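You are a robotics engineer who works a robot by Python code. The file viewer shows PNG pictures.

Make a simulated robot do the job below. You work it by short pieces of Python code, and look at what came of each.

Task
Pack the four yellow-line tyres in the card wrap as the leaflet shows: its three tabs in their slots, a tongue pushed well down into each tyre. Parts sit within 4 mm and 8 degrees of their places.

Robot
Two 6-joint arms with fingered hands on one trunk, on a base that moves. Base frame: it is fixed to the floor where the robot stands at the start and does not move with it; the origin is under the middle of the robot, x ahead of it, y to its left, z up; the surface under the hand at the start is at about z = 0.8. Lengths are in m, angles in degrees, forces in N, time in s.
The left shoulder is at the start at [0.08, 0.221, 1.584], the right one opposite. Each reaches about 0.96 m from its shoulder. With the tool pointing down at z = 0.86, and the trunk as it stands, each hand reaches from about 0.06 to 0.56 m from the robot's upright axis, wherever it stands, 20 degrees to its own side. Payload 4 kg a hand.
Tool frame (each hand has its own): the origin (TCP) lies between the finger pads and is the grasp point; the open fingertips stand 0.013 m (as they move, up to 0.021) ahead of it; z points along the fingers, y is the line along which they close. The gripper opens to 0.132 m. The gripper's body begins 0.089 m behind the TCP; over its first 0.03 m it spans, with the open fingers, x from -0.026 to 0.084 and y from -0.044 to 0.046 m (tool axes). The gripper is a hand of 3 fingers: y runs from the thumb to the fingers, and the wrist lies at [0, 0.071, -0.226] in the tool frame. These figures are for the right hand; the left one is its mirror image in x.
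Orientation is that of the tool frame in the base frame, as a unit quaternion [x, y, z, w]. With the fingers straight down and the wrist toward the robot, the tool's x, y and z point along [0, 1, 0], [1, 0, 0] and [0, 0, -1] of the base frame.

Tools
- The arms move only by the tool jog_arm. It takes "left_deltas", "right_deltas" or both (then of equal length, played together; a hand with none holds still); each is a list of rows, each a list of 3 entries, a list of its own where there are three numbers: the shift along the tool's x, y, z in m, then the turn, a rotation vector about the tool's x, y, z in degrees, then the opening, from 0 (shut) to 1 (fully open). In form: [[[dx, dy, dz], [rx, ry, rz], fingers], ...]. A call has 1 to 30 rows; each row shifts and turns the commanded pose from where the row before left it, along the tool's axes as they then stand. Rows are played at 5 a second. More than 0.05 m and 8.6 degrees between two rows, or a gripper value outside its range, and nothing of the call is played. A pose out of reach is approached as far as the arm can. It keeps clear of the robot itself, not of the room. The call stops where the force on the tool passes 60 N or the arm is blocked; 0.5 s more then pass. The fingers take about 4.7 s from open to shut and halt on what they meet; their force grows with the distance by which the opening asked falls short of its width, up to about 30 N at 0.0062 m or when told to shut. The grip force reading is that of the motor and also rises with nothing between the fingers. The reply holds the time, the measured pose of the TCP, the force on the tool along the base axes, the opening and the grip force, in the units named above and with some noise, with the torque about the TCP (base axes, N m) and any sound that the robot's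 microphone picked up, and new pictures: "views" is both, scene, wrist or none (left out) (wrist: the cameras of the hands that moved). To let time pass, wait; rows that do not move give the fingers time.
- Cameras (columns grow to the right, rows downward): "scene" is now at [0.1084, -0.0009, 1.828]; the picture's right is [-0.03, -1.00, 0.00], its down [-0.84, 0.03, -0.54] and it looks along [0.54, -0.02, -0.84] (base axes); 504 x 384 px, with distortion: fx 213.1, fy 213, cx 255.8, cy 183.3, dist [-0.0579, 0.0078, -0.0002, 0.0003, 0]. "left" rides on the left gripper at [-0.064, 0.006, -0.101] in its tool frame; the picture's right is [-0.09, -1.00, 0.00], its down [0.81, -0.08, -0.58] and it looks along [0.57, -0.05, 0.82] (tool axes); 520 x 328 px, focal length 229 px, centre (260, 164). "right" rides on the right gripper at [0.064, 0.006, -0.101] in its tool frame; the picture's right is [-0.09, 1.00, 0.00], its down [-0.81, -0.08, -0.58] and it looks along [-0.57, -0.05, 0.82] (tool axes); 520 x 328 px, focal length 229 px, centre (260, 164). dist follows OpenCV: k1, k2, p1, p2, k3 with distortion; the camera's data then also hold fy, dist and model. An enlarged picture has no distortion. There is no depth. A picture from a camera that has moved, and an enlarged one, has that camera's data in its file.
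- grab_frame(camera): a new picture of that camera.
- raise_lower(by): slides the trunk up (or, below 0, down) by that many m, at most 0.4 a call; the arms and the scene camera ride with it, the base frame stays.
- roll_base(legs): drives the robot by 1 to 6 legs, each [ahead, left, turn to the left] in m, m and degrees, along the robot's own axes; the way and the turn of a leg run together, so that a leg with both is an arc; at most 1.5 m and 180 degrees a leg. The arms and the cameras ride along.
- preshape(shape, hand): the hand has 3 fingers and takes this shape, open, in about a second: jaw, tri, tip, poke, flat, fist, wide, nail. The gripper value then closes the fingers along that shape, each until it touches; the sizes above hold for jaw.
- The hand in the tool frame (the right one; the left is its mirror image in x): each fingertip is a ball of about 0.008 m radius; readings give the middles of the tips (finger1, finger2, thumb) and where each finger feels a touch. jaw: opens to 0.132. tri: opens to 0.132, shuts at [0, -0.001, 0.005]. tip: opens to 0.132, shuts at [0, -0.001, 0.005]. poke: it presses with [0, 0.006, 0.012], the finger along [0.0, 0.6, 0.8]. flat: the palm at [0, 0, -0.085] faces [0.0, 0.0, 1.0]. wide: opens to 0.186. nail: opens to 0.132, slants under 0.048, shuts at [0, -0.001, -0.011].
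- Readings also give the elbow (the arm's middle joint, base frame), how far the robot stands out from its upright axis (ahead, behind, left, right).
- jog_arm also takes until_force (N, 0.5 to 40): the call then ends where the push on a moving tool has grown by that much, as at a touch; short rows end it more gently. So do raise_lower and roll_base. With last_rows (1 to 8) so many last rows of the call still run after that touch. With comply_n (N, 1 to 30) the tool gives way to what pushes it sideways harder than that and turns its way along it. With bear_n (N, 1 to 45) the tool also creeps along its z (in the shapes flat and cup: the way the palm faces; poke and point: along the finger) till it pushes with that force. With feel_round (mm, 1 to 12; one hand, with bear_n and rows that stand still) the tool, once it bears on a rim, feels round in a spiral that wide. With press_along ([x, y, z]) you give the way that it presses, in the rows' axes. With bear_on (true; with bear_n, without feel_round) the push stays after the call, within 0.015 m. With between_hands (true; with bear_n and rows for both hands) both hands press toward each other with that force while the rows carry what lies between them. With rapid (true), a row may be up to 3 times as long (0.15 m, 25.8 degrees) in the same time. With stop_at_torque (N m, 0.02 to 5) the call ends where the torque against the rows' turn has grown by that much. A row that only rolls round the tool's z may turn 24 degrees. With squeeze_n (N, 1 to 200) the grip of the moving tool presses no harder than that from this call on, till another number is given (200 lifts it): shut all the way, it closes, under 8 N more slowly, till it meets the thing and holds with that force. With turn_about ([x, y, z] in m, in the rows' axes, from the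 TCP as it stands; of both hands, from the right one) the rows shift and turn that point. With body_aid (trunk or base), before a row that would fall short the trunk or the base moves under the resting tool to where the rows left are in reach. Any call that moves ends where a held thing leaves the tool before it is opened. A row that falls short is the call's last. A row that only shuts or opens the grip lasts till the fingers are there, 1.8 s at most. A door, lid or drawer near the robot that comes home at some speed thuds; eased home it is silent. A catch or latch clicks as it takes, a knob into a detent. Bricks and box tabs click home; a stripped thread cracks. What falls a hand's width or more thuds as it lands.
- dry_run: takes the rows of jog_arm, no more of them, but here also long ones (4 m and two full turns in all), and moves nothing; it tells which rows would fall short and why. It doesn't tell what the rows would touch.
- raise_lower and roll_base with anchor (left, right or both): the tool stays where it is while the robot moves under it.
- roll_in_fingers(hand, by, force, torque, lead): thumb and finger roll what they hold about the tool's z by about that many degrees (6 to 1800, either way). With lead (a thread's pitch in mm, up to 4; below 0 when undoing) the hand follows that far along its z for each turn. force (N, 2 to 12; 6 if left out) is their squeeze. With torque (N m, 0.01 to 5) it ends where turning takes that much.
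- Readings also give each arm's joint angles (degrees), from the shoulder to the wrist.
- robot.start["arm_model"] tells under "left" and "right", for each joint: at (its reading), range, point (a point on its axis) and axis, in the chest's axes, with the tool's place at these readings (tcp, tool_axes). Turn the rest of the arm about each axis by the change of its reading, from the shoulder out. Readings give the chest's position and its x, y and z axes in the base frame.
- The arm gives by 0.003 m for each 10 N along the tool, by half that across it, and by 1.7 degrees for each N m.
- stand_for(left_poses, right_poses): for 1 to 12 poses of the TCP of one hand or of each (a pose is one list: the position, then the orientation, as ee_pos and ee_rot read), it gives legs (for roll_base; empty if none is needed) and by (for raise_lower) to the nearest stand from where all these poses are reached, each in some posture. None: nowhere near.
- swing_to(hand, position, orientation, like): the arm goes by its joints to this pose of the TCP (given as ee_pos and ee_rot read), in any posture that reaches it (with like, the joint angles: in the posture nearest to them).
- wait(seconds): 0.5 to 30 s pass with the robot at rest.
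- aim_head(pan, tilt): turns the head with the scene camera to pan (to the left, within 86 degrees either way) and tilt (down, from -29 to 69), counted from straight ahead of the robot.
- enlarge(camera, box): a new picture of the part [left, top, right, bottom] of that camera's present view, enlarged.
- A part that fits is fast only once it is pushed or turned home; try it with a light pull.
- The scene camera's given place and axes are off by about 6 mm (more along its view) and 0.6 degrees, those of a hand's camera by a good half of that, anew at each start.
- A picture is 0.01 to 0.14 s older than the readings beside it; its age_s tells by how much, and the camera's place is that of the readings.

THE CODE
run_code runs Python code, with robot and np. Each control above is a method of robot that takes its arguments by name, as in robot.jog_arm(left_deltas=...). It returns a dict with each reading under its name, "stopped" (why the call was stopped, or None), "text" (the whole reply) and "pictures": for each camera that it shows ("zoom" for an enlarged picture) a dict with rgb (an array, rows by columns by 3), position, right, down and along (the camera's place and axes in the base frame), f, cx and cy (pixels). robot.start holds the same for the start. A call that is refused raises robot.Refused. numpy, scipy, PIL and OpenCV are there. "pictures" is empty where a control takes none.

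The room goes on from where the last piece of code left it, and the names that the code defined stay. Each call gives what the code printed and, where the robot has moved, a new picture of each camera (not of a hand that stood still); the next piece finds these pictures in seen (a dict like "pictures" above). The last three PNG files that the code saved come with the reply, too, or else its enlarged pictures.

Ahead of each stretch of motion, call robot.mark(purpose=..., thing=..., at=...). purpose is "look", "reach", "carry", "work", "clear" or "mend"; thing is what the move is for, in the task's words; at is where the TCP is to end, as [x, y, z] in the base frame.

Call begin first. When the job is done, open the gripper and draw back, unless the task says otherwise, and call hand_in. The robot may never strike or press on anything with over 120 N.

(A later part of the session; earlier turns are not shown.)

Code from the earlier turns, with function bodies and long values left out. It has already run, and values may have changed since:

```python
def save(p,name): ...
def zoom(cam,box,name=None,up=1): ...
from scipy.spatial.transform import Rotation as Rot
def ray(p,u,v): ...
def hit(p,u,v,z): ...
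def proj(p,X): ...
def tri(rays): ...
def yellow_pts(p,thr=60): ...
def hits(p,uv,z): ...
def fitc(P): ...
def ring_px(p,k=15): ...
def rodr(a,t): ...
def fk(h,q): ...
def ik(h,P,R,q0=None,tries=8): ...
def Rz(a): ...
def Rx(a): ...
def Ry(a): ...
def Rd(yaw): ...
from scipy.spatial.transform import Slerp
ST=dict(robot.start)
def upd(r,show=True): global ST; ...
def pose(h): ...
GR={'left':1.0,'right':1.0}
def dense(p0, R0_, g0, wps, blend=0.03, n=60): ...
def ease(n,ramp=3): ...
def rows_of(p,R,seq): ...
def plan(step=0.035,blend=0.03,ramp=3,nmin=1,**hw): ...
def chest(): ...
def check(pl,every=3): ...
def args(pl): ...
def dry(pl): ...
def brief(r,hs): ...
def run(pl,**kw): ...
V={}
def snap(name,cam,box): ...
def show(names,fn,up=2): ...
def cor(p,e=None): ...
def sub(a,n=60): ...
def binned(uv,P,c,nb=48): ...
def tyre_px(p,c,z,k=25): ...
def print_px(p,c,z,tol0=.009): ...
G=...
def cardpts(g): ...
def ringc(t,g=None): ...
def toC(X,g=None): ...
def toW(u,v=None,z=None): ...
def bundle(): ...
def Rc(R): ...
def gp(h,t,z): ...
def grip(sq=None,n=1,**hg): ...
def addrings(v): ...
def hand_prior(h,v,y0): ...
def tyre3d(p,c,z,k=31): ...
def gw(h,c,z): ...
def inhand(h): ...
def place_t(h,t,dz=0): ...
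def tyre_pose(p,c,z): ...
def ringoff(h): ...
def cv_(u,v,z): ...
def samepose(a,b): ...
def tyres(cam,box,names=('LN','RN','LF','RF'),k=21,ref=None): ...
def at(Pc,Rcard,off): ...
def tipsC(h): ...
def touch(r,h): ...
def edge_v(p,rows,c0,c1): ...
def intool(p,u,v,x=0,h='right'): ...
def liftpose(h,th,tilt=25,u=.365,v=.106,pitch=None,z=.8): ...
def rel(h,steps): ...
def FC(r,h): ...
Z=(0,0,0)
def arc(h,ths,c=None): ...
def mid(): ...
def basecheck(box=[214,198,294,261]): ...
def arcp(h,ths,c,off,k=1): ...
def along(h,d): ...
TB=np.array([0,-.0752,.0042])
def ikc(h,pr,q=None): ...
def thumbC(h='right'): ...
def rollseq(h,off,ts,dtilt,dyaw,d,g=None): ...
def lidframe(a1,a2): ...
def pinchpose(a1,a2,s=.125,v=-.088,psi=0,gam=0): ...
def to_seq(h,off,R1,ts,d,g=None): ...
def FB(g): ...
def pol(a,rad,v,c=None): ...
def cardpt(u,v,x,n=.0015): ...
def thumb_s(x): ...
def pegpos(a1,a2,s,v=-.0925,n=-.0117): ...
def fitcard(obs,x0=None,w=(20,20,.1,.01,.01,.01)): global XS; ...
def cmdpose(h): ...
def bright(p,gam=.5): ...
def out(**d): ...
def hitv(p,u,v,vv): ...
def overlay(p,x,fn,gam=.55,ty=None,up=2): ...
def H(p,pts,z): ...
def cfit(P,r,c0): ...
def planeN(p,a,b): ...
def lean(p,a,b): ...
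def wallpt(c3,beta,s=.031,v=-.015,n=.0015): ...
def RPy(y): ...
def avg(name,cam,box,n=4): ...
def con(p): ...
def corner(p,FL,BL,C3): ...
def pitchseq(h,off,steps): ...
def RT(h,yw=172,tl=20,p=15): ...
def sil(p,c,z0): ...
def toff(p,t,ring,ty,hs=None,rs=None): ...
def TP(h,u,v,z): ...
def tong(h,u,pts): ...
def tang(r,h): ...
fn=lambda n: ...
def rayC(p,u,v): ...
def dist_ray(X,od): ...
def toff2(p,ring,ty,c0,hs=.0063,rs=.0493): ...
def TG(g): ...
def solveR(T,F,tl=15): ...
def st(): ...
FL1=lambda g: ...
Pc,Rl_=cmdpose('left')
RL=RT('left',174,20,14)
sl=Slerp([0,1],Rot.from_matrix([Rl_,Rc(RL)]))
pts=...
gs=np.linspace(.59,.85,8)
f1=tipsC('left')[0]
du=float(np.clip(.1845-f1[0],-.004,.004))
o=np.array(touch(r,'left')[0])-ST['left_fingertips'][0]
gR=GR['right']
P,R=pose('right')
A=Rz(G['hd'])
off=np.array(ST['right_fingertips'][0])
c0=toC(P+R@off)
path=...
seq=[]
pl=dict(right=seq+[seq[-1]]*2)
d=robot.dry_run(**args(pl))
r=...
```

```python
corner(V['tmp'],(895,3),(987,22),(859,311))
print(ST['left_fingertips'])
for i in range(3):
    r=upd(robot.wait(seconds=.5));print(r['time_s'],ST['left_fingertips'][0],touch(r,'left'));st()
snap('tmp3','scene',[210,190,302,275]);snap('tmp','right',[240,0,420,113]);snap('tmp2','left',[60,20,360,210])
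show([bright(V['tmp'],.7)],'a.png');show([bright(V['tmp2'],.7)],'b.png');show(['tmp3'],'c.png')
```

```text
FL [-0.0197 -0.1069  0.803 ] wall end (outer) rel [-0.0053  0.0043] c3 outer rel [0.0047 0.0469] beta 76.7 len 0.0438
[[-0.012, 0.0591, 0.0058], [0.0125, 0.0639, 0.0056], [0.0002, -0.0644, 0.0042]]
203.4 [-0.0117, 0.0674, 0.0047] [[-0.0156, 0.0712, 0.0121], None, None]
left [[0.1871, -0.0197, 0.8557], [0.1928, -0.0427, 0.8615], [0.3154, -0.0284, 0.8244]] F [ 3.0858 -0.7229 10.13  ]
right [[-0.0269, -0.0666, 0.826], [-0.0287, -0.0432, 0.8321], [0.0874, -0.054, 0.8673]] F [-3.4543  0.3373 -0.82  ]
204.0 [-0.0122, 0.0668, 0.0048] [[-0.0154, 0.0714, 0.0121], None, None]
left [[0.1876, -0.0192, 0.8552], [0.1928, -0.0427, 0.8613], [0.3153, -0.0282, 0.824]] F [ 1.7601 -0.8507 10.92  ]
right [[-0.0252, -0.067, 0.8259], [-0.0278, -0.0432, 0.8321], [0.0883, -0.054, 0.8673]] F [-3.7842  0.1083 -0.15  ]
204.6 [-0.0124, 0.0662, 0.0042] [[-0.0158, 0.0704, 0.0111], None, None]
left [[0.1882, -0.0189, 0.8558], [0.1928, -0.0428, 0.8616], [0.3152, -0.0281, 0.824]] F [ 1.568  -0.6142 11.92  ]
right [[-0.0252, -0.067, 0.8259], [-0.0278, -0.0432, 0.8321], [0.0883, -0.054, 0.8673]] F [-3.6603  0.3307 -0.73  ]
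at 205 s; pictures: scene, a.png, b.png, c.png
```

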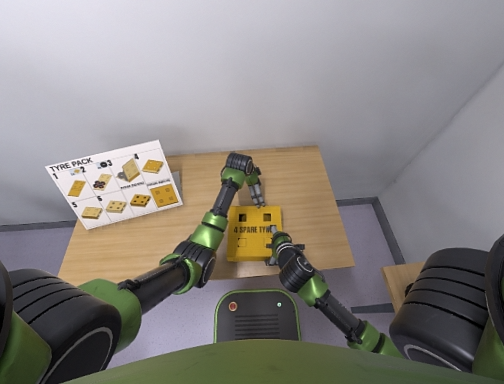

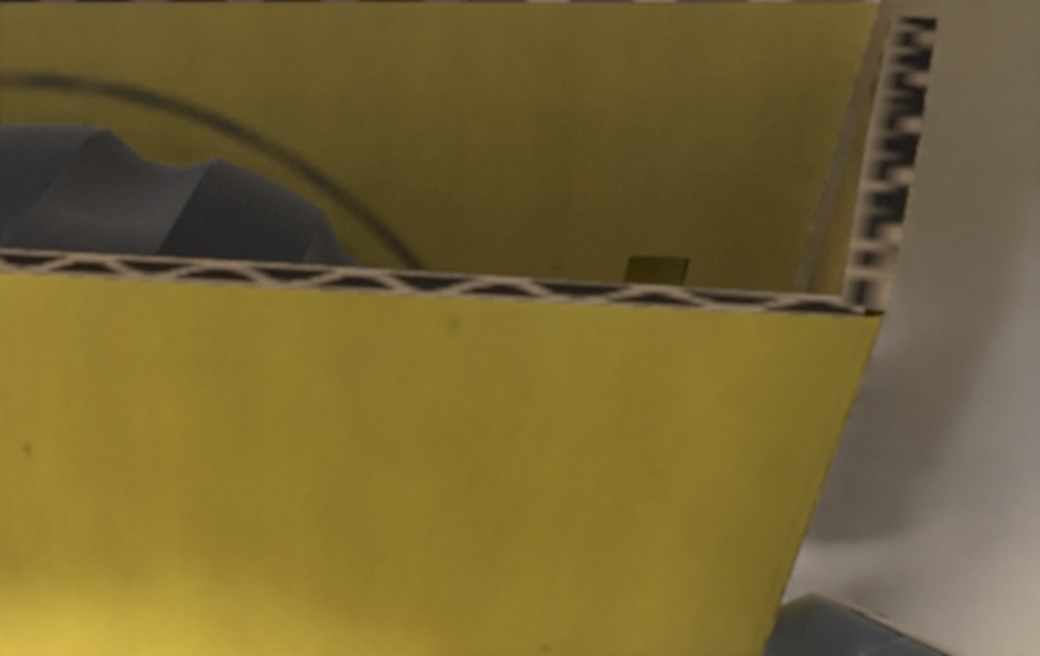

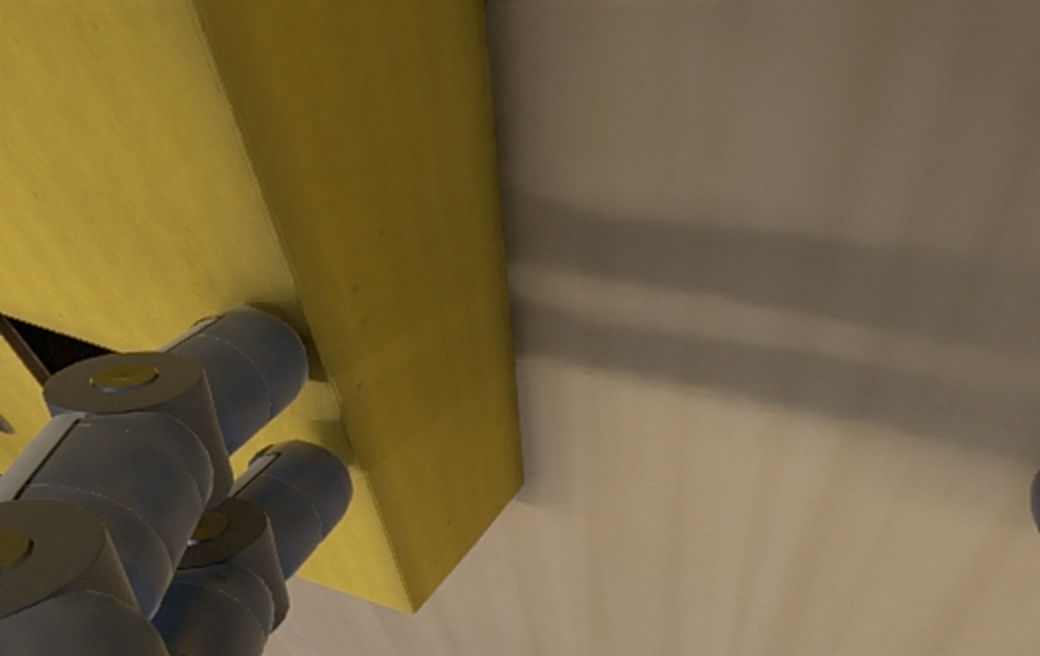

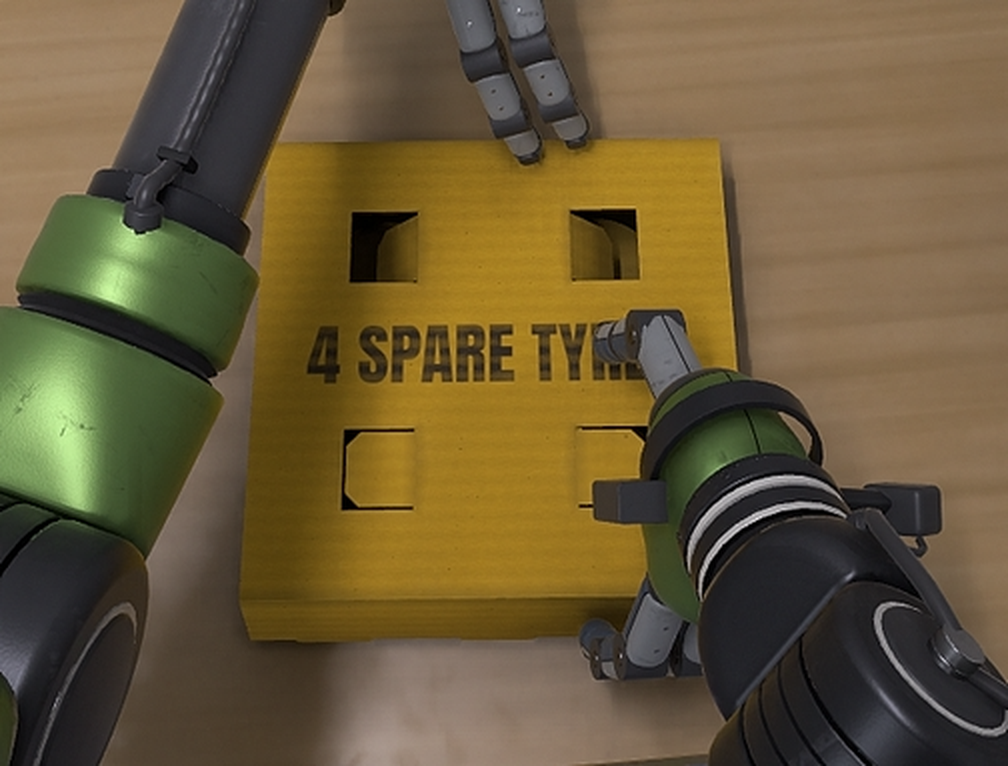

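```python
corner(V['tmp'],(882,3),(938,18),(886,317))
pl=dict(right=rel('right',[(0,0,.0015),(.001,0,.001),(.002,0,0),(.002,0,0),(.002,0,0),(.0015,0,0)]+[Z]*3),
        left=rel('left',[Z,(.001,0,0),(.001,0,0),(.001,0,0),(.001,0,0),(.001,0,0)]+[Z]*3))
robot.mark(purpose='mend',thing="the card wrap's three tabs over their slots",at=list(map(float,pl['right'][-1][0])))
r=run(pl);st()
snap('tmp3','scene',[210,190,302,275]);snap('tmp','right',[240,0,420,113]);snap('tmp2','scene',[222,247,258,269])
show([bright(V['tmp'],.7)],'a.png');show([con(V['tmp2'])],'b.png');show(['tmp3'],'c.png')
```

```text
FL [-0.0193 -0.1072  0.803 ] wall end (outer) rel [-0.0033  0.0034] c3 outer rel [0.0027 0.0476] beta 82.3 len 0.0446
right pos [ 0.6142 -0.0333  0.8535] F [-3.6, -0.4, -0.7] T [-0.01, 0.04, 0.03] gap 0.1031 gf 0.1 q [-40.3, -33.8, 0.0, 124.9, -37.6, -41.3, -118.6]
left pos [ 0.8377 -0.069   0.8462] F [1.9, 0.4, 13.9] T [0.41, 0.93, -0.13] gap 0.1129 gf 0.0 q [-20.8, 20.4, 0.0, 77.0, 5.1, -68.8, -150.4]
  > left_mean force: [1.53, 0.54, 14.3]
  > left_touch: [[-0.0156, 0.0681, 0.0126], -, -]
  > right_mean force: [-2.58, 0.23, -0.58]
  > right_touch: [[0.0121, 0.0532, 0.0085], -, -]
  > left joints allow a turn about the tool's z of: [10.0, -130.0]
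  > right joints allow a turn about the tool's z of: [110.0, -10.0]
left [[0.1965, -0.0191, 0.8555], [0.1989, -0.0427, 0.8628], [0.3211, -0.0286, 0.8245]] F [ 1.3237  0.9382 14.3   ]
right [[-0.018, -0.0662, 0.8279], [-0.0206, -0.0423, 0.8339], [0.0955, -0.0531, 0.8692]] F [-2.5444 -0.485  -0.58  ]
at 207 s; pictures: scene, right, left, a.png, b.png, c.png
```

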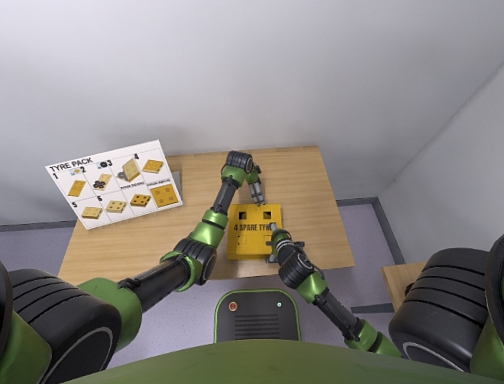

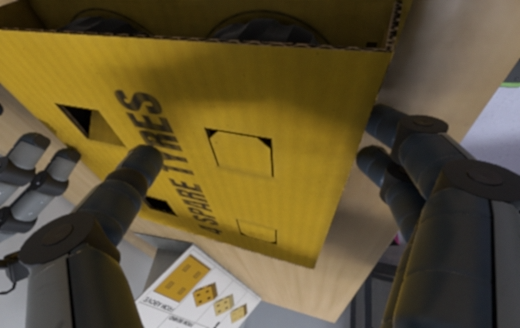

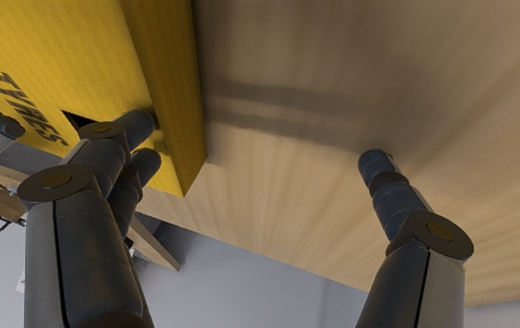

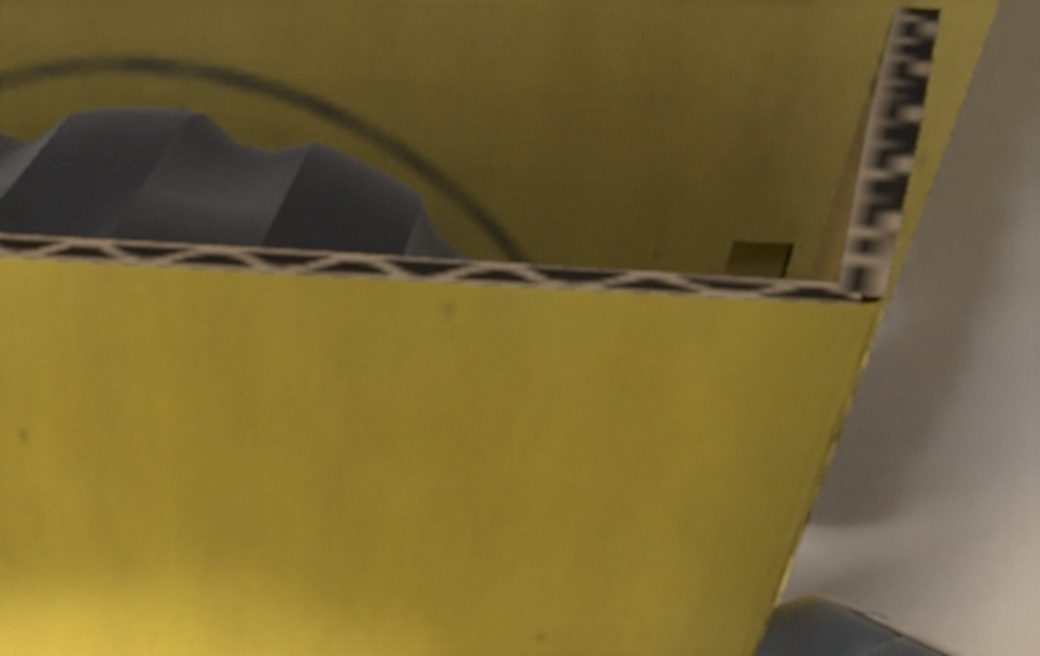

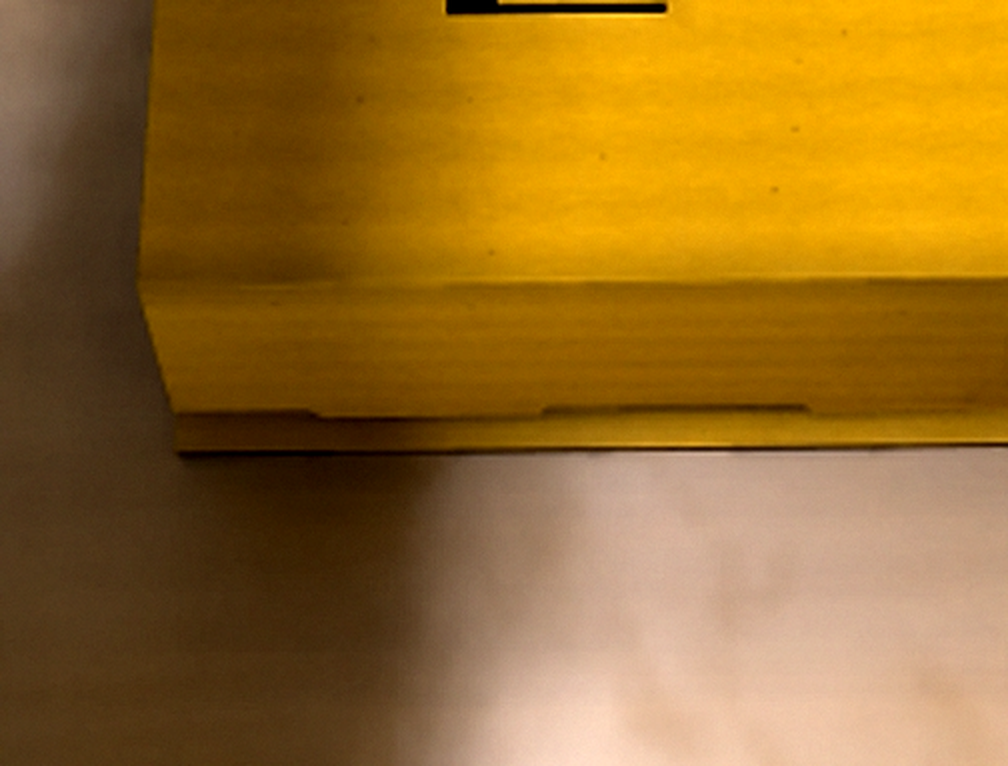

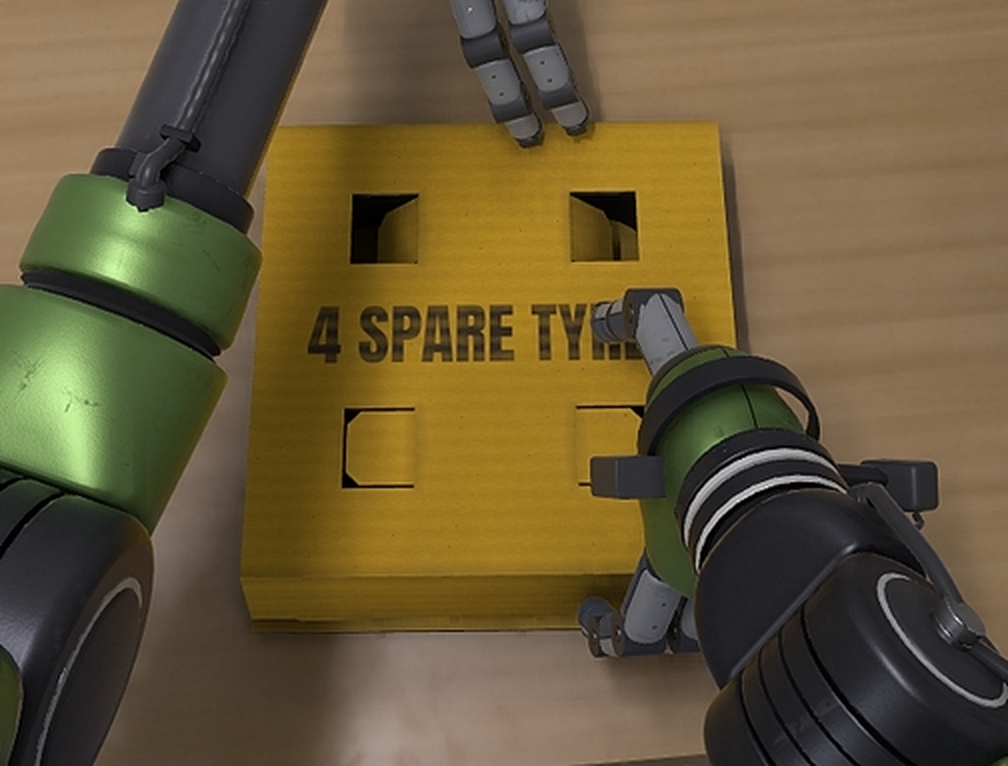

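```python
def corner2(p,slot,BL,C3):
    s=toC(hit(cor(p),slot[0]/2,slot[1]/2,.803));f=s+[-.0078-.0005,-.0195,0];b=hitv(p,*BL,f[1]);c=hitv(p,*C3,f[1])
    print('FL',f,'wall end (outer) rel',(b-f)[[0,2]],'c3 outer rel',(c-f)[[0,2]],'beta',np.degrees(np.arctan2(c[2]-b[2],c[0]-b[0])).round(1))
corner2(V['tmp'],(795,242),(941,10),(885,302));corner(V['tmp2'],(177,451),(172,411),(137,288))
pl=dict(right=rel('right',[(.0013,0,-.0005),(.0013,0,-.0005),(.0013,0,-.0005)]+[Z]*3))
robot.mark(purpose='mend',thing="the card wrap's three tabs into their slots",at=list(map(float,pl['right'][-1][0]+[0,0,-.005])))
r=run(pl);st()
snap('tmp','right',[240,0,420,113]);snap('tmp2','scene',[222,247,258,269])
show([bright(V['tmp'],.7)],'a.png');show([con(V['tmp2'])],'b.png')
```

```text
FL [-0.0185 -0.1097  0.803 ] wall end (outer) rel [0.0055 0.0129] c3 outer rel [0.0112 0.054 ] beta 82.1
FL [-0.0143  0.1034  0.803 ] wall end (outer) rel [0.0038 0.0075] c3 outer rel [0.0104 0.0503] beta 81.2 len 0.0433
right pos [ 0.6173 -0.034   0.8511] F [-3.6, 0.6, -0.7] T [0.01, 0.05, -0.01] gap 0.1031 gf 0.0 q [-39.5, -33.3, 0.0, 124.5, -36.8, -40.9, -119.6]
  > left_mean force: [1.96, 0.6, 15.03]
  > left_touch: [[-0.0156, 0.0675, 0.0128], -, -]
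  > right_mean force: [-3.89, 0.04, -0.71]
  > right_touch: [[0.0115, 0.0541, 0.0065], -, -]
  > right joints allow a turn about the tool's z of: [110.0, -10.0]
left [[0.1968, -0.0188, 0.8549], [0.1992, -0.0426, 0.8632], [0.3214, -0.0285, 0.8249]] F [ 1.7209  1.1136 15.03  ]
right [[-0.0159, -0.0658, 0.8257], [-0.0175, -0.0428, 0.8309], [0.0987, -0.0529, 0.8667]] F [-3.7524 -1.0264 -0.71  ]
at 208 s; pictures: scene, a.png, b.png
```

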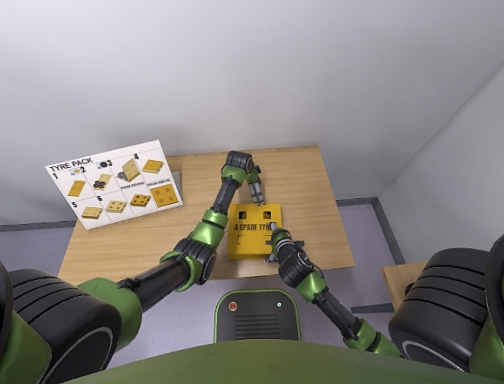

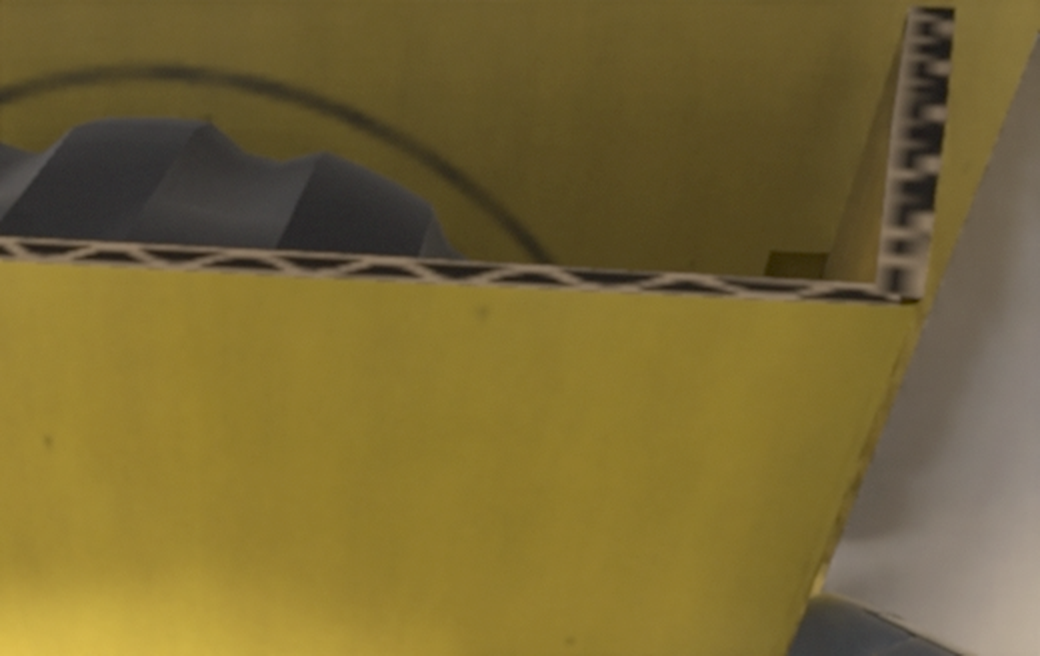

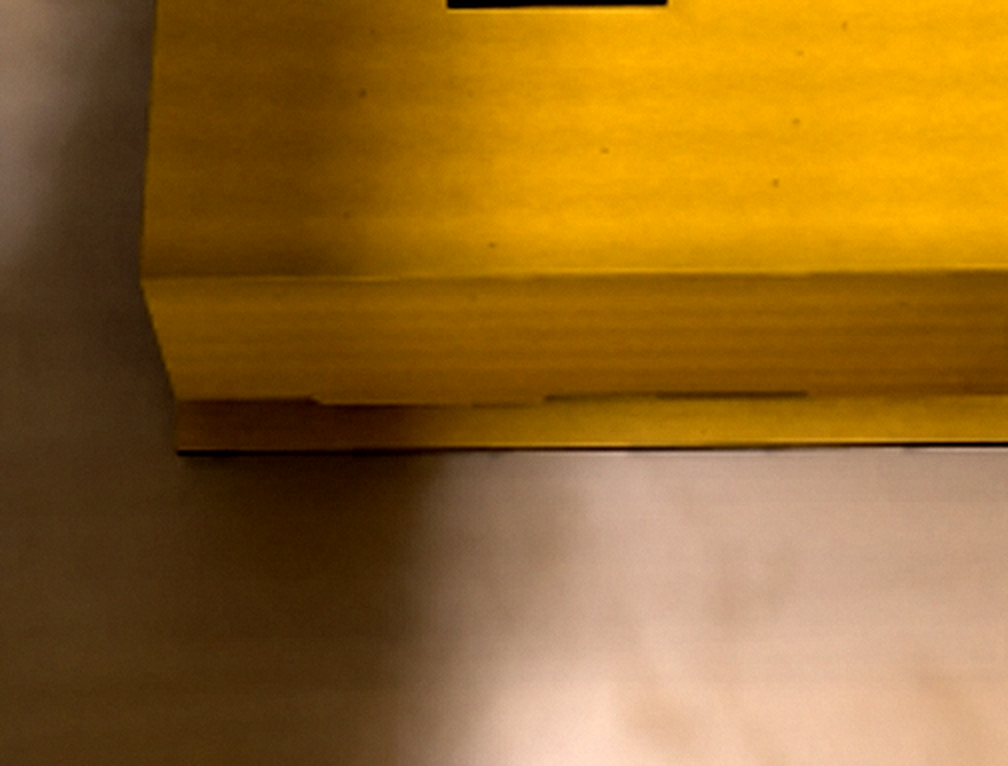

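```python
def corner2(p,slot,BL,C3,far=False):
    s=toC(hit(cor(p),slot[0]/2,slot[1]/2,.803));f=s+[-(.0124 if far else .0078)-.0005,-.017,0];b=hitv(p,*BL,f[1]);c=hitv(p,*C3,f[1])
    print('FL',f,'wall end (outer) rel',(b-f)[[0,2]],'c3 outer rel',(c-f)[[0,2]],'beta',np.degrees(np.arctan2(c[2]-b[2],c[0]-b[0])).round(1))
corner2(V['tmp'],(771,252),(956,9),(922,305),True);corner(V['tmp2'],(177,450),(175,400),(141,281))
pl=dict(right=rel('right',[(.0012,0,0),(.0012,0,-.0003),(.0005,0,-.001),(.0003,0,-.0015),(.0002,0,-.0015),(0,0,-.001)]+[Z]*3))
r=run(pl);st();print([l for l in r['text'].split('\n') if 'sound' in l or 'click' in l])
snap('tmp','right',[240,0,420,113]);snap('tmp2','scene',[222,247,258,269])
show([bright(V['tmp'],.7)],'a.png');show([con(V['tmp2'])],'b.png')
```

```text
FL [-0.0186 -0.1065  0.803 ] wall end (outer) rel [0.0055 0.0012] c3 outer rel [0.0111 0.0467] beta 82.9
FL [-0.0142  0.1033  0.803 ] wall end (outer) rel [0.0058 0.0047] c3 outer rel [0.0121 0.0465] beta 81.4 len 0.0423
right pos [ 0.6208 -0.0353  0.8469] F [-6.5, 1.1, 2.4] T [0.03, 0.3, 0.02] gap 0.1029 gf 0.0 q [-38.7, -32.8, 0.0, 123.5, -35.9, -40.3, -120.6]
  > left_mean force: [4.27, -0.01, 13.89]
  > left_touch: [[-0.0158, 0.0675, 0.0139], -, -]
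  > right_mean force: [-6.69, 0.65, 2.05]
  > right_touch: [[0.0115, 0.0554, 0.0053], [-0.0112, 0.053, 0.0079], -]
  > right joints allow a turn about the tool's z of: [110.0, -10.0]
  > heard: click, click, click
left [[0.1966, -0.0206, 0.8548], [0.1987, -0.0438, 0.8633], [0.3211, -0.0298, 0.8253]] F [ 4.1096  1.1592 13.89  ]
right [[-0.0124, -0.0661, 0.8218], [-0.0139, -0.0431, 0.827], [0.1025, -0.0532, 0.8622]] F [-6.6124 -1.2061  2.05  ]
['heard: click, click, click']
at 211 s; pictures: scene, right, a.png, b.png
```

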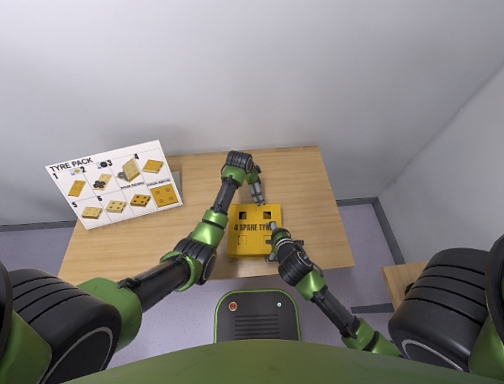

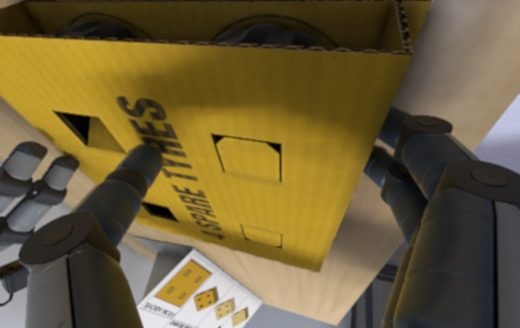

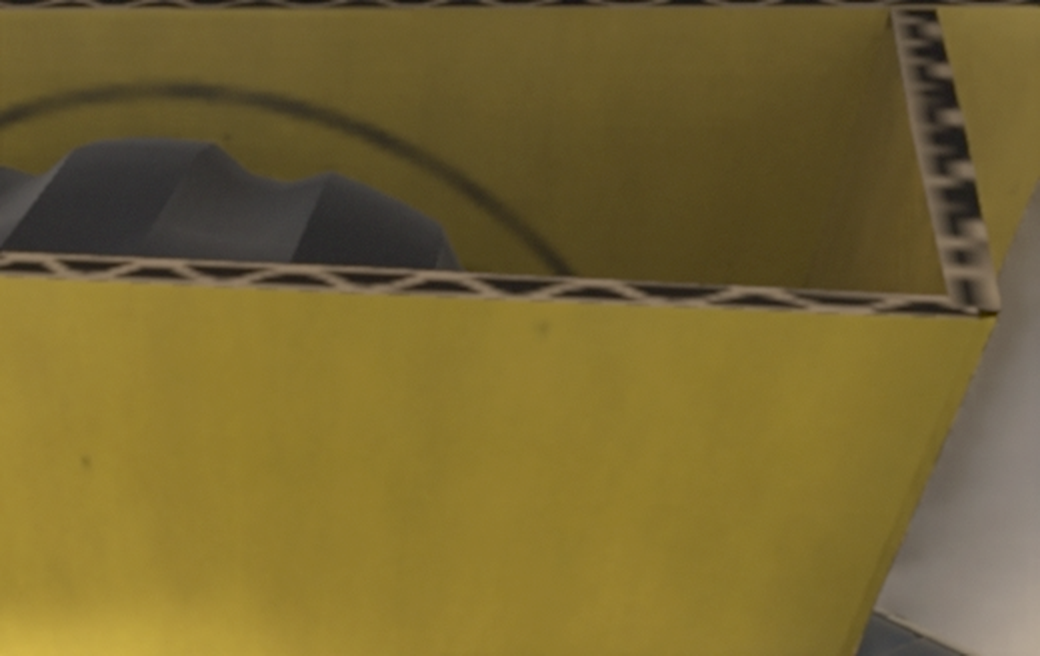

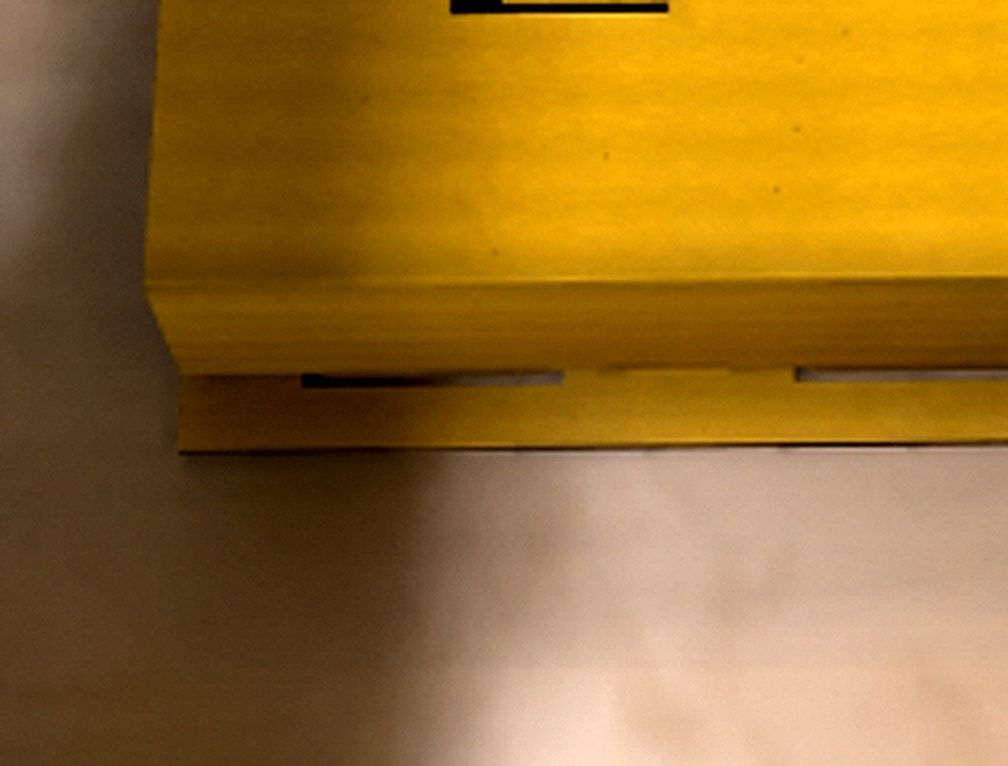

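```python
e=H(V['tmp2'],[(450,14),(668,12)],.848);print(e)
uLN=e[:,0].mean()+.017-.0022;HL=e[1,1]+.0004;print(uLN,HL)
Pr,Rr=cmdpose('right');Pl,Rl_=cmdpose('left');A=Rz(G['hd'])
tR=toC(Pr+Rr@TG(gR));print('cmd thumb R',tR)
seqR=[]
for du,z,dp in ((-.002,tR[2],0),(-.006,tR[2],0),(-.010,tR[2],1),(-.011,.861,3.5),(-.011,.860,6),(-.011,.859,7)):
    R=A@Ry(dp)@A.T@Rr;seqR.append((toW(tR[0]+du,tR[1],z)-R@TG(gR),R,gR))
RL=RT('left')
wl=[(Pl+[0,0,.025],Rl_,.9),(*at([.30,.035,.885],RL,TB),1.),(*at([.22,HL+.017,.885],RL,TB),1.),(*at([uLN+.004,HL+.0155,.882],RL,TB),1.),(*at([uLN,HL+.0155,.863],RL,TB),1.)]
fl,Ll=dense(Pl,Rl_,.85,wl,.015);print(Ll)
seqL=[(Pl,Rl_,.85)]*2+[fl(t) for t in ease(15,3)[0]]
seqR+= [seqR[-1]]*(len(seqL)-len(seqR))
Aa=dict(left_deltas=rows_of(Pl,Rl_,seqL),right_deltas=rows_of(Pr,Rr,seqR))
dm=[]
for (P1,R1,g1),(P2,R2,g2) in zip(seqL,seqR):
    a=np.array([P1+R1@np.array(o) for o in([.012,.074,.005],[.012,.07,-.05],TB,[0,0,-.11],[.03,0,-.11],[0,.071,-.226])]);b=np.array([P2+R2@np.array(o) for o in([-.012,.06,.005],[0,.07,-.05],TG(gR),[0,-.07,-.04],[0,0,-.11],[-.03,0,-.11],[0,.071,-.226])])
    dm.append(np.linalg.norm(a[:,None]-b[None],axis=2).min())
print(np.round(dm,3));print([np.round(toC(P+R@TG(g))[[0,2]],3).tolist() for P,R,g in seqL])
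d=robot.dry_run(**Aa);print(d['text'][:80])
if 'every row' in d['text'] and min(dm)>.06:
    robot.mark(purpose='reach',thing='the near left tongue',at=list(map(float,seqL[-1][0])))
    r=upd(robot.jog_arm(**Aa));GR['left']=1.;brief(r,['left','right']);st()
    snap('tmp3','scene',[210,190,302,275]);avg('tmp','left',[220,0,520,190],2);avg('tmp2','left',[380,0,520,90],3)
    show([bright(V['tmp'],.7)],'a.png');show([bright(V['tmp2'],.55)],'b.png');show(['tmp3'],'c.png')
```

```text
[[0.0335 0.0621]
 [0.033  0.0317]]
0.048023703477163636 0.032076262806769014
cmd thumb R [ 0.1025 -0.0535  0.8605]
0.3756108429797366
[0.088 0.092 0.097 0.099 0.095 0.1   0.104 0.097 0.097 0.104 0.094 0.091 0.096 0.104 0.108 0.11  0.11 ]
[[0.321, 0.821], [0.321, 0.821], [0.322, 0.83], [0.322, 0.846], [0.314, 0.861], [0.306, 0.875], [0.291, 0.885], [0.263, 0.885], [0.234, 0.885], [0.206, 0.885], [0.177, 0.884], [0.148, 0.884], [0.119, 0.883], [0.09, 0.883], [0.062, 0.882], [0.05, 0.873], [0.048, 0.863]]
every row is in reach
left fingertips at the last pose, as now bent (base frame)
left pos [0.5836 0.0816 0.8788] F [0.0, -1.2, 0.9] T [-0.02, -0.12, 0.05] gap 0.1314 gf 0.1 q [-28.8, -25.3, 0.0, 130.8, -0.4, -75.7, -140.4]
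right pos [ 0.6096 -0.0326  0.8542] F [0.6, -0.2, 0.5] T [0.0, 0.0, 0.0] gap 0.1033 gf 0.1 q [-36.2, -31.5, 0.0, 126.1, -24.9, -46.8, -129.8]
  > left_touch: [-, -, [-0.0043, -0.0821, 0.0094]]
  > left joints allow a turn about the tool's z of: [20.0, -60.0]
  > right joints allow a turn about the tool's z of: [90.0, -20.0]
left [[-0.0995, 0.0536, 0.8907], [-0.0964, 0.031, 0.8973], [0.0464, 0.0496, 0.8556]] F [ 0.3285 -1.1542  0.9   ]
right [[-0.025, -0.0657, 0.8342], [-0.0267, -0.0421, 0.8409], [0.0923, -0.0538, 0.8626]] F [ 0.6318 -0.0281  0.5   ]
at 215 s; pictures: scene, right, left, a.png, b.png, c.png
```

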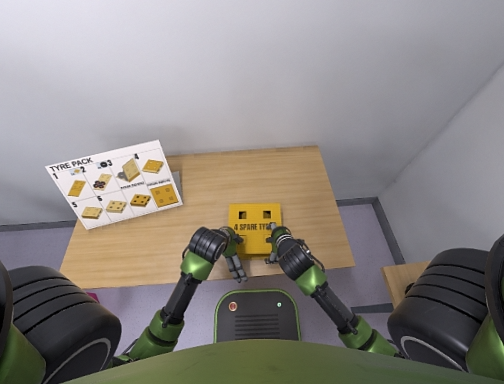

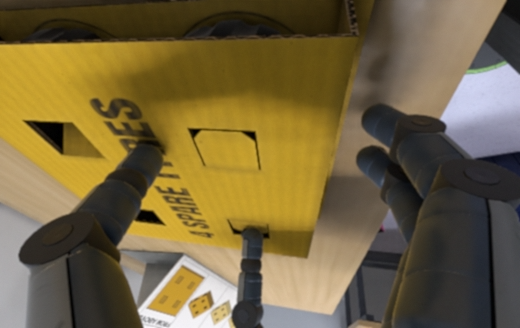

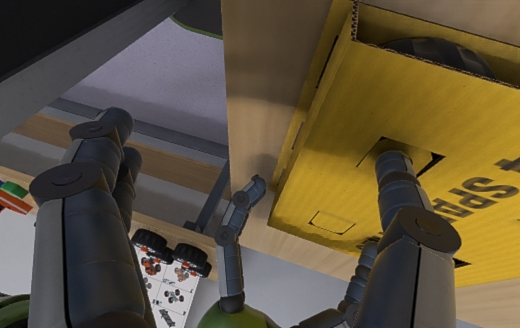

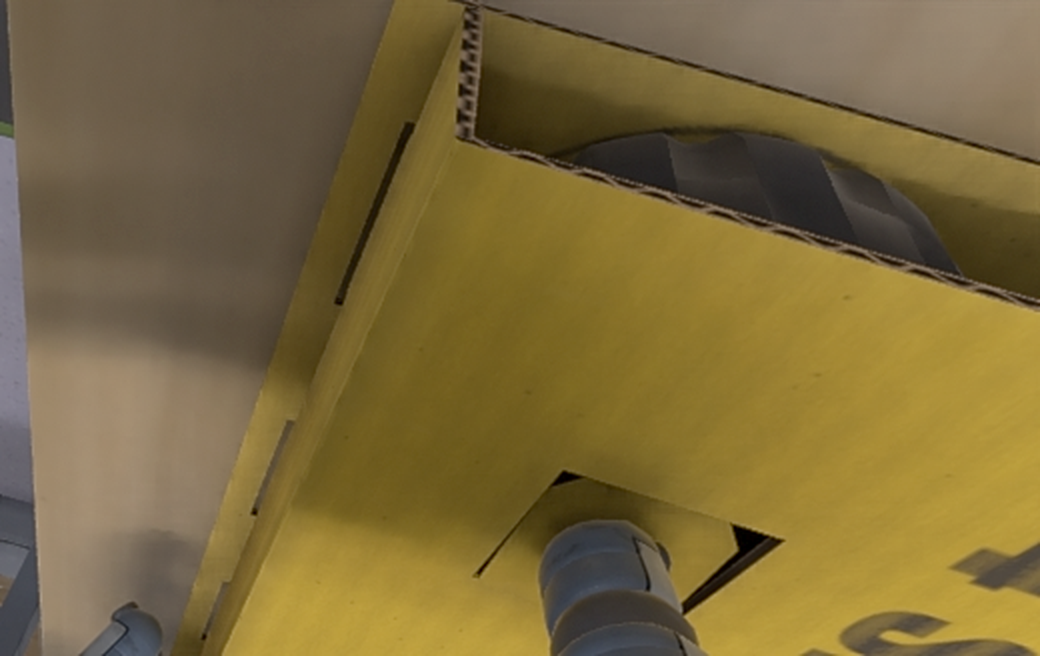

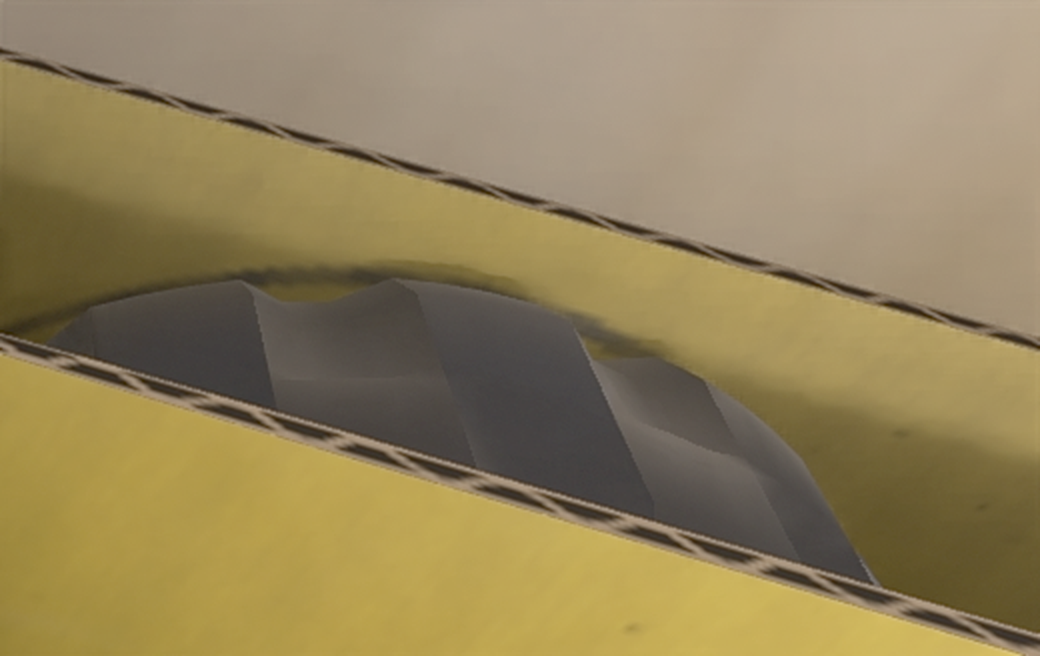

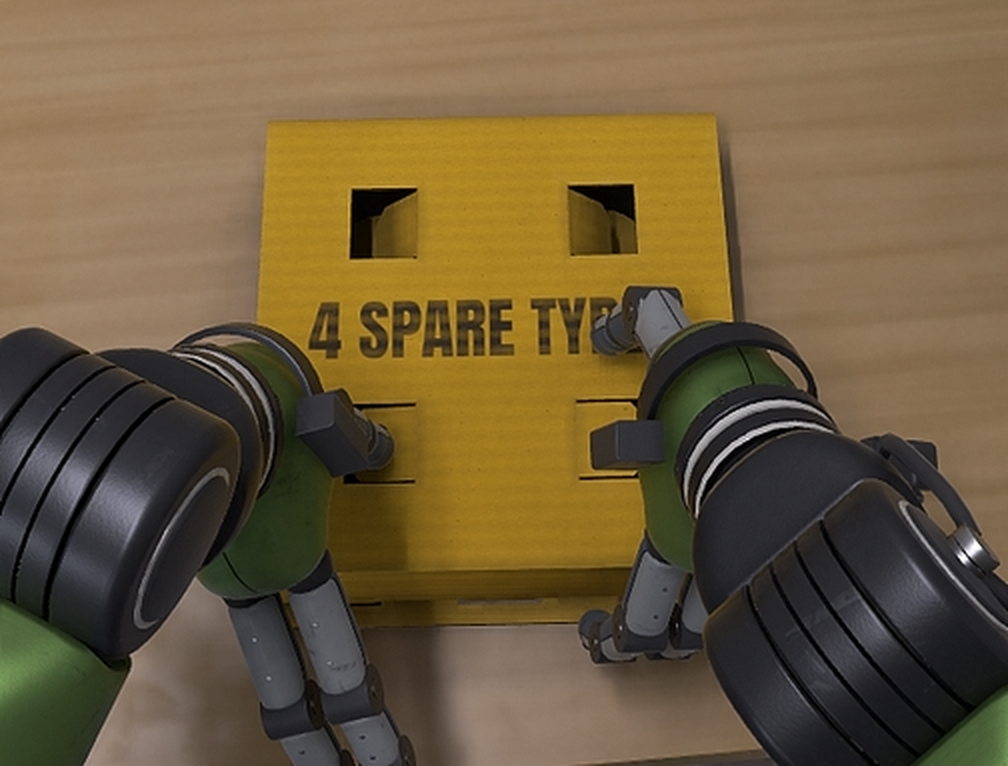

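```python
e=H(V['tmp3'],[(415,404),(414,483),(576,400),(579,480)],.848);print(e)
uLN=e[:2,0].mean()-.0027;HL=e[:2,1].mean()+.0005;uRN=e[2:,0].mean()-.0025;HR=e[2:,1].mean()+.001;print(uLN,HL,uRN,HR)
print('L hole',H(V['tmp'],[(564,470),(784,540),(473,576)],.850))
toff2(V['tmp2'],[(20,328),(80,305),(260,274),(340,273),(420,272),(500,287),(600,326)],[(90,307),(243,279),(395,278),(572,316),(660,358),(803,462)],(.05,.048))
robot.mark(purpose='work',thing="hold the card wrap's lid down",at=list(map(float,pose('right')[0]+[0,0,-.007])))
r=run(dict(right=rel('right',[(.004,0,-.002),(.002,0,-.001)]+[Z]*3)),bear_n=6,bear_on=True,press_along=along('right',(0,0,-1)));st()
path=[(0,.0155,0.0),(-.0005,.0135,.011),(-.0005,.0095,.0195),(-.0005,.0055,.0205)]
pl=plan(step=.005,ramp=2,blend=.004,left=tong('left',uLN,path));pl['left']+=[pl['left'][-1]]*3
robot.mark(purpose='work',thing='the near left tongue',at=list(map(float,pl['left'][-1][0])))
r=run(pl,until_force=8);st();print(r['stopped'],tang(r,'left'))
snap('tmp3','scene',[210,190,302,275]);avg('tmp','right',[170,0,310,60],3);avg('tmp2','left',[380,10,520,100],3)
show([bright(V['tmp'],.55)],'a.png');show([bright(V['tmp2'],.55)],'b.png');show(['tmp3'],'c.png')
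```

```text
[[ 0.0693  0.0316]
 [ 0.0349  0.0321]
 [ 0.0692 -0.0384]
 [ 0.0343 -0.0381]]
0.049368684237719104 0.03236460320389614 0.049228666400608176 -0.03728404314748385
L hole [[0.0356 0.0579]
 [0.0706 0.0575]
 [0.0352 0.028 ]]
ring [0.0521 0.0452] off [-1.1754  0.9711] res 0.23 0.51 radial [(123, 1.7), (112, 1.4), (101, 1.1), (88, 0.7), (80, 0.3), (64, 0.8)]
right pos [ 0.6165 -0.0343  0.8491] F [-2.1, 0.8, 6.8] T [-0.09, -0.39, -0.02] gap 0.1027 gf 0.1 q [-35.5, -31.0, 0.0, 124.7, -25.3, -45.0, -129.8]
  > left_mean force: [0.58, 0.36, 0.82]
  > left_touch: [-, -, [-0.0039, -0.0819, 0.0104]]
  > right_mean force: [-2.96, 0.62, 6.34]
  > right_still pressing with: 6
  > right_touch: [-, -, [0.005, -0.0652, 0.0122]]
  > right joints allow a turn about the tool's z of: [100.0, -20.0]
left [[-0.1001, 0.0538, 0.8906], [-0.097, 0.0311, 0.8974], [0.0459, 0.0497, 0.8556]] F [0.4593 0.505  0.82  ]
right [[-0.0176, -0.0653, 0.8282], [-0.0194, -0.0417, 0.835], [0.0975, -0.0549, 0.8579]] F [-3.0167 -0.2139  6.34  ]
left pos [0.5843 0.0699 0.8525] F [0.9, 1.2, -0.4] T [-0.02, -0.08, 0.14] gap 0.1314 gf 0.2 q [-30.3, -23.5, 0.0, 125.1, -0.6, -73.4, -138.4]
  > left_mean force: [0.86, 1.17, 0.6]
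  > left_touch: [-, -, [0.0069, -0.0737, 0.0065]]
  > right_mean force: [-1.73, -0.26, 5.93]
  > right_still pressing with: 6
  > right_touch: [-, -, [0.0054, -0.0646, 0.0127]]
  > left joints allow a turn about the tool's z of: [20.0, -60.0]
left [[-0.0953, 0.0421, 0.8665], [-0.0919, 0.0195, 0.8731], [0.0496, 0.039, 0.8272]] F [0.5069 1.3607 0.6   ]
right [[-0.0173, -0.0653, 0.8281], [-0.0192, -0.0417, 0.835], [0.099, -0.054, 0.8574]] F [-1.5927 -0.7236  5.93  ]
None (array([-0.0012, -0.0077,  0.0002]), np.float64(91.3729576764993))
at 219 s; pictures: scene, right, left, a.png, b.png, c.png
```

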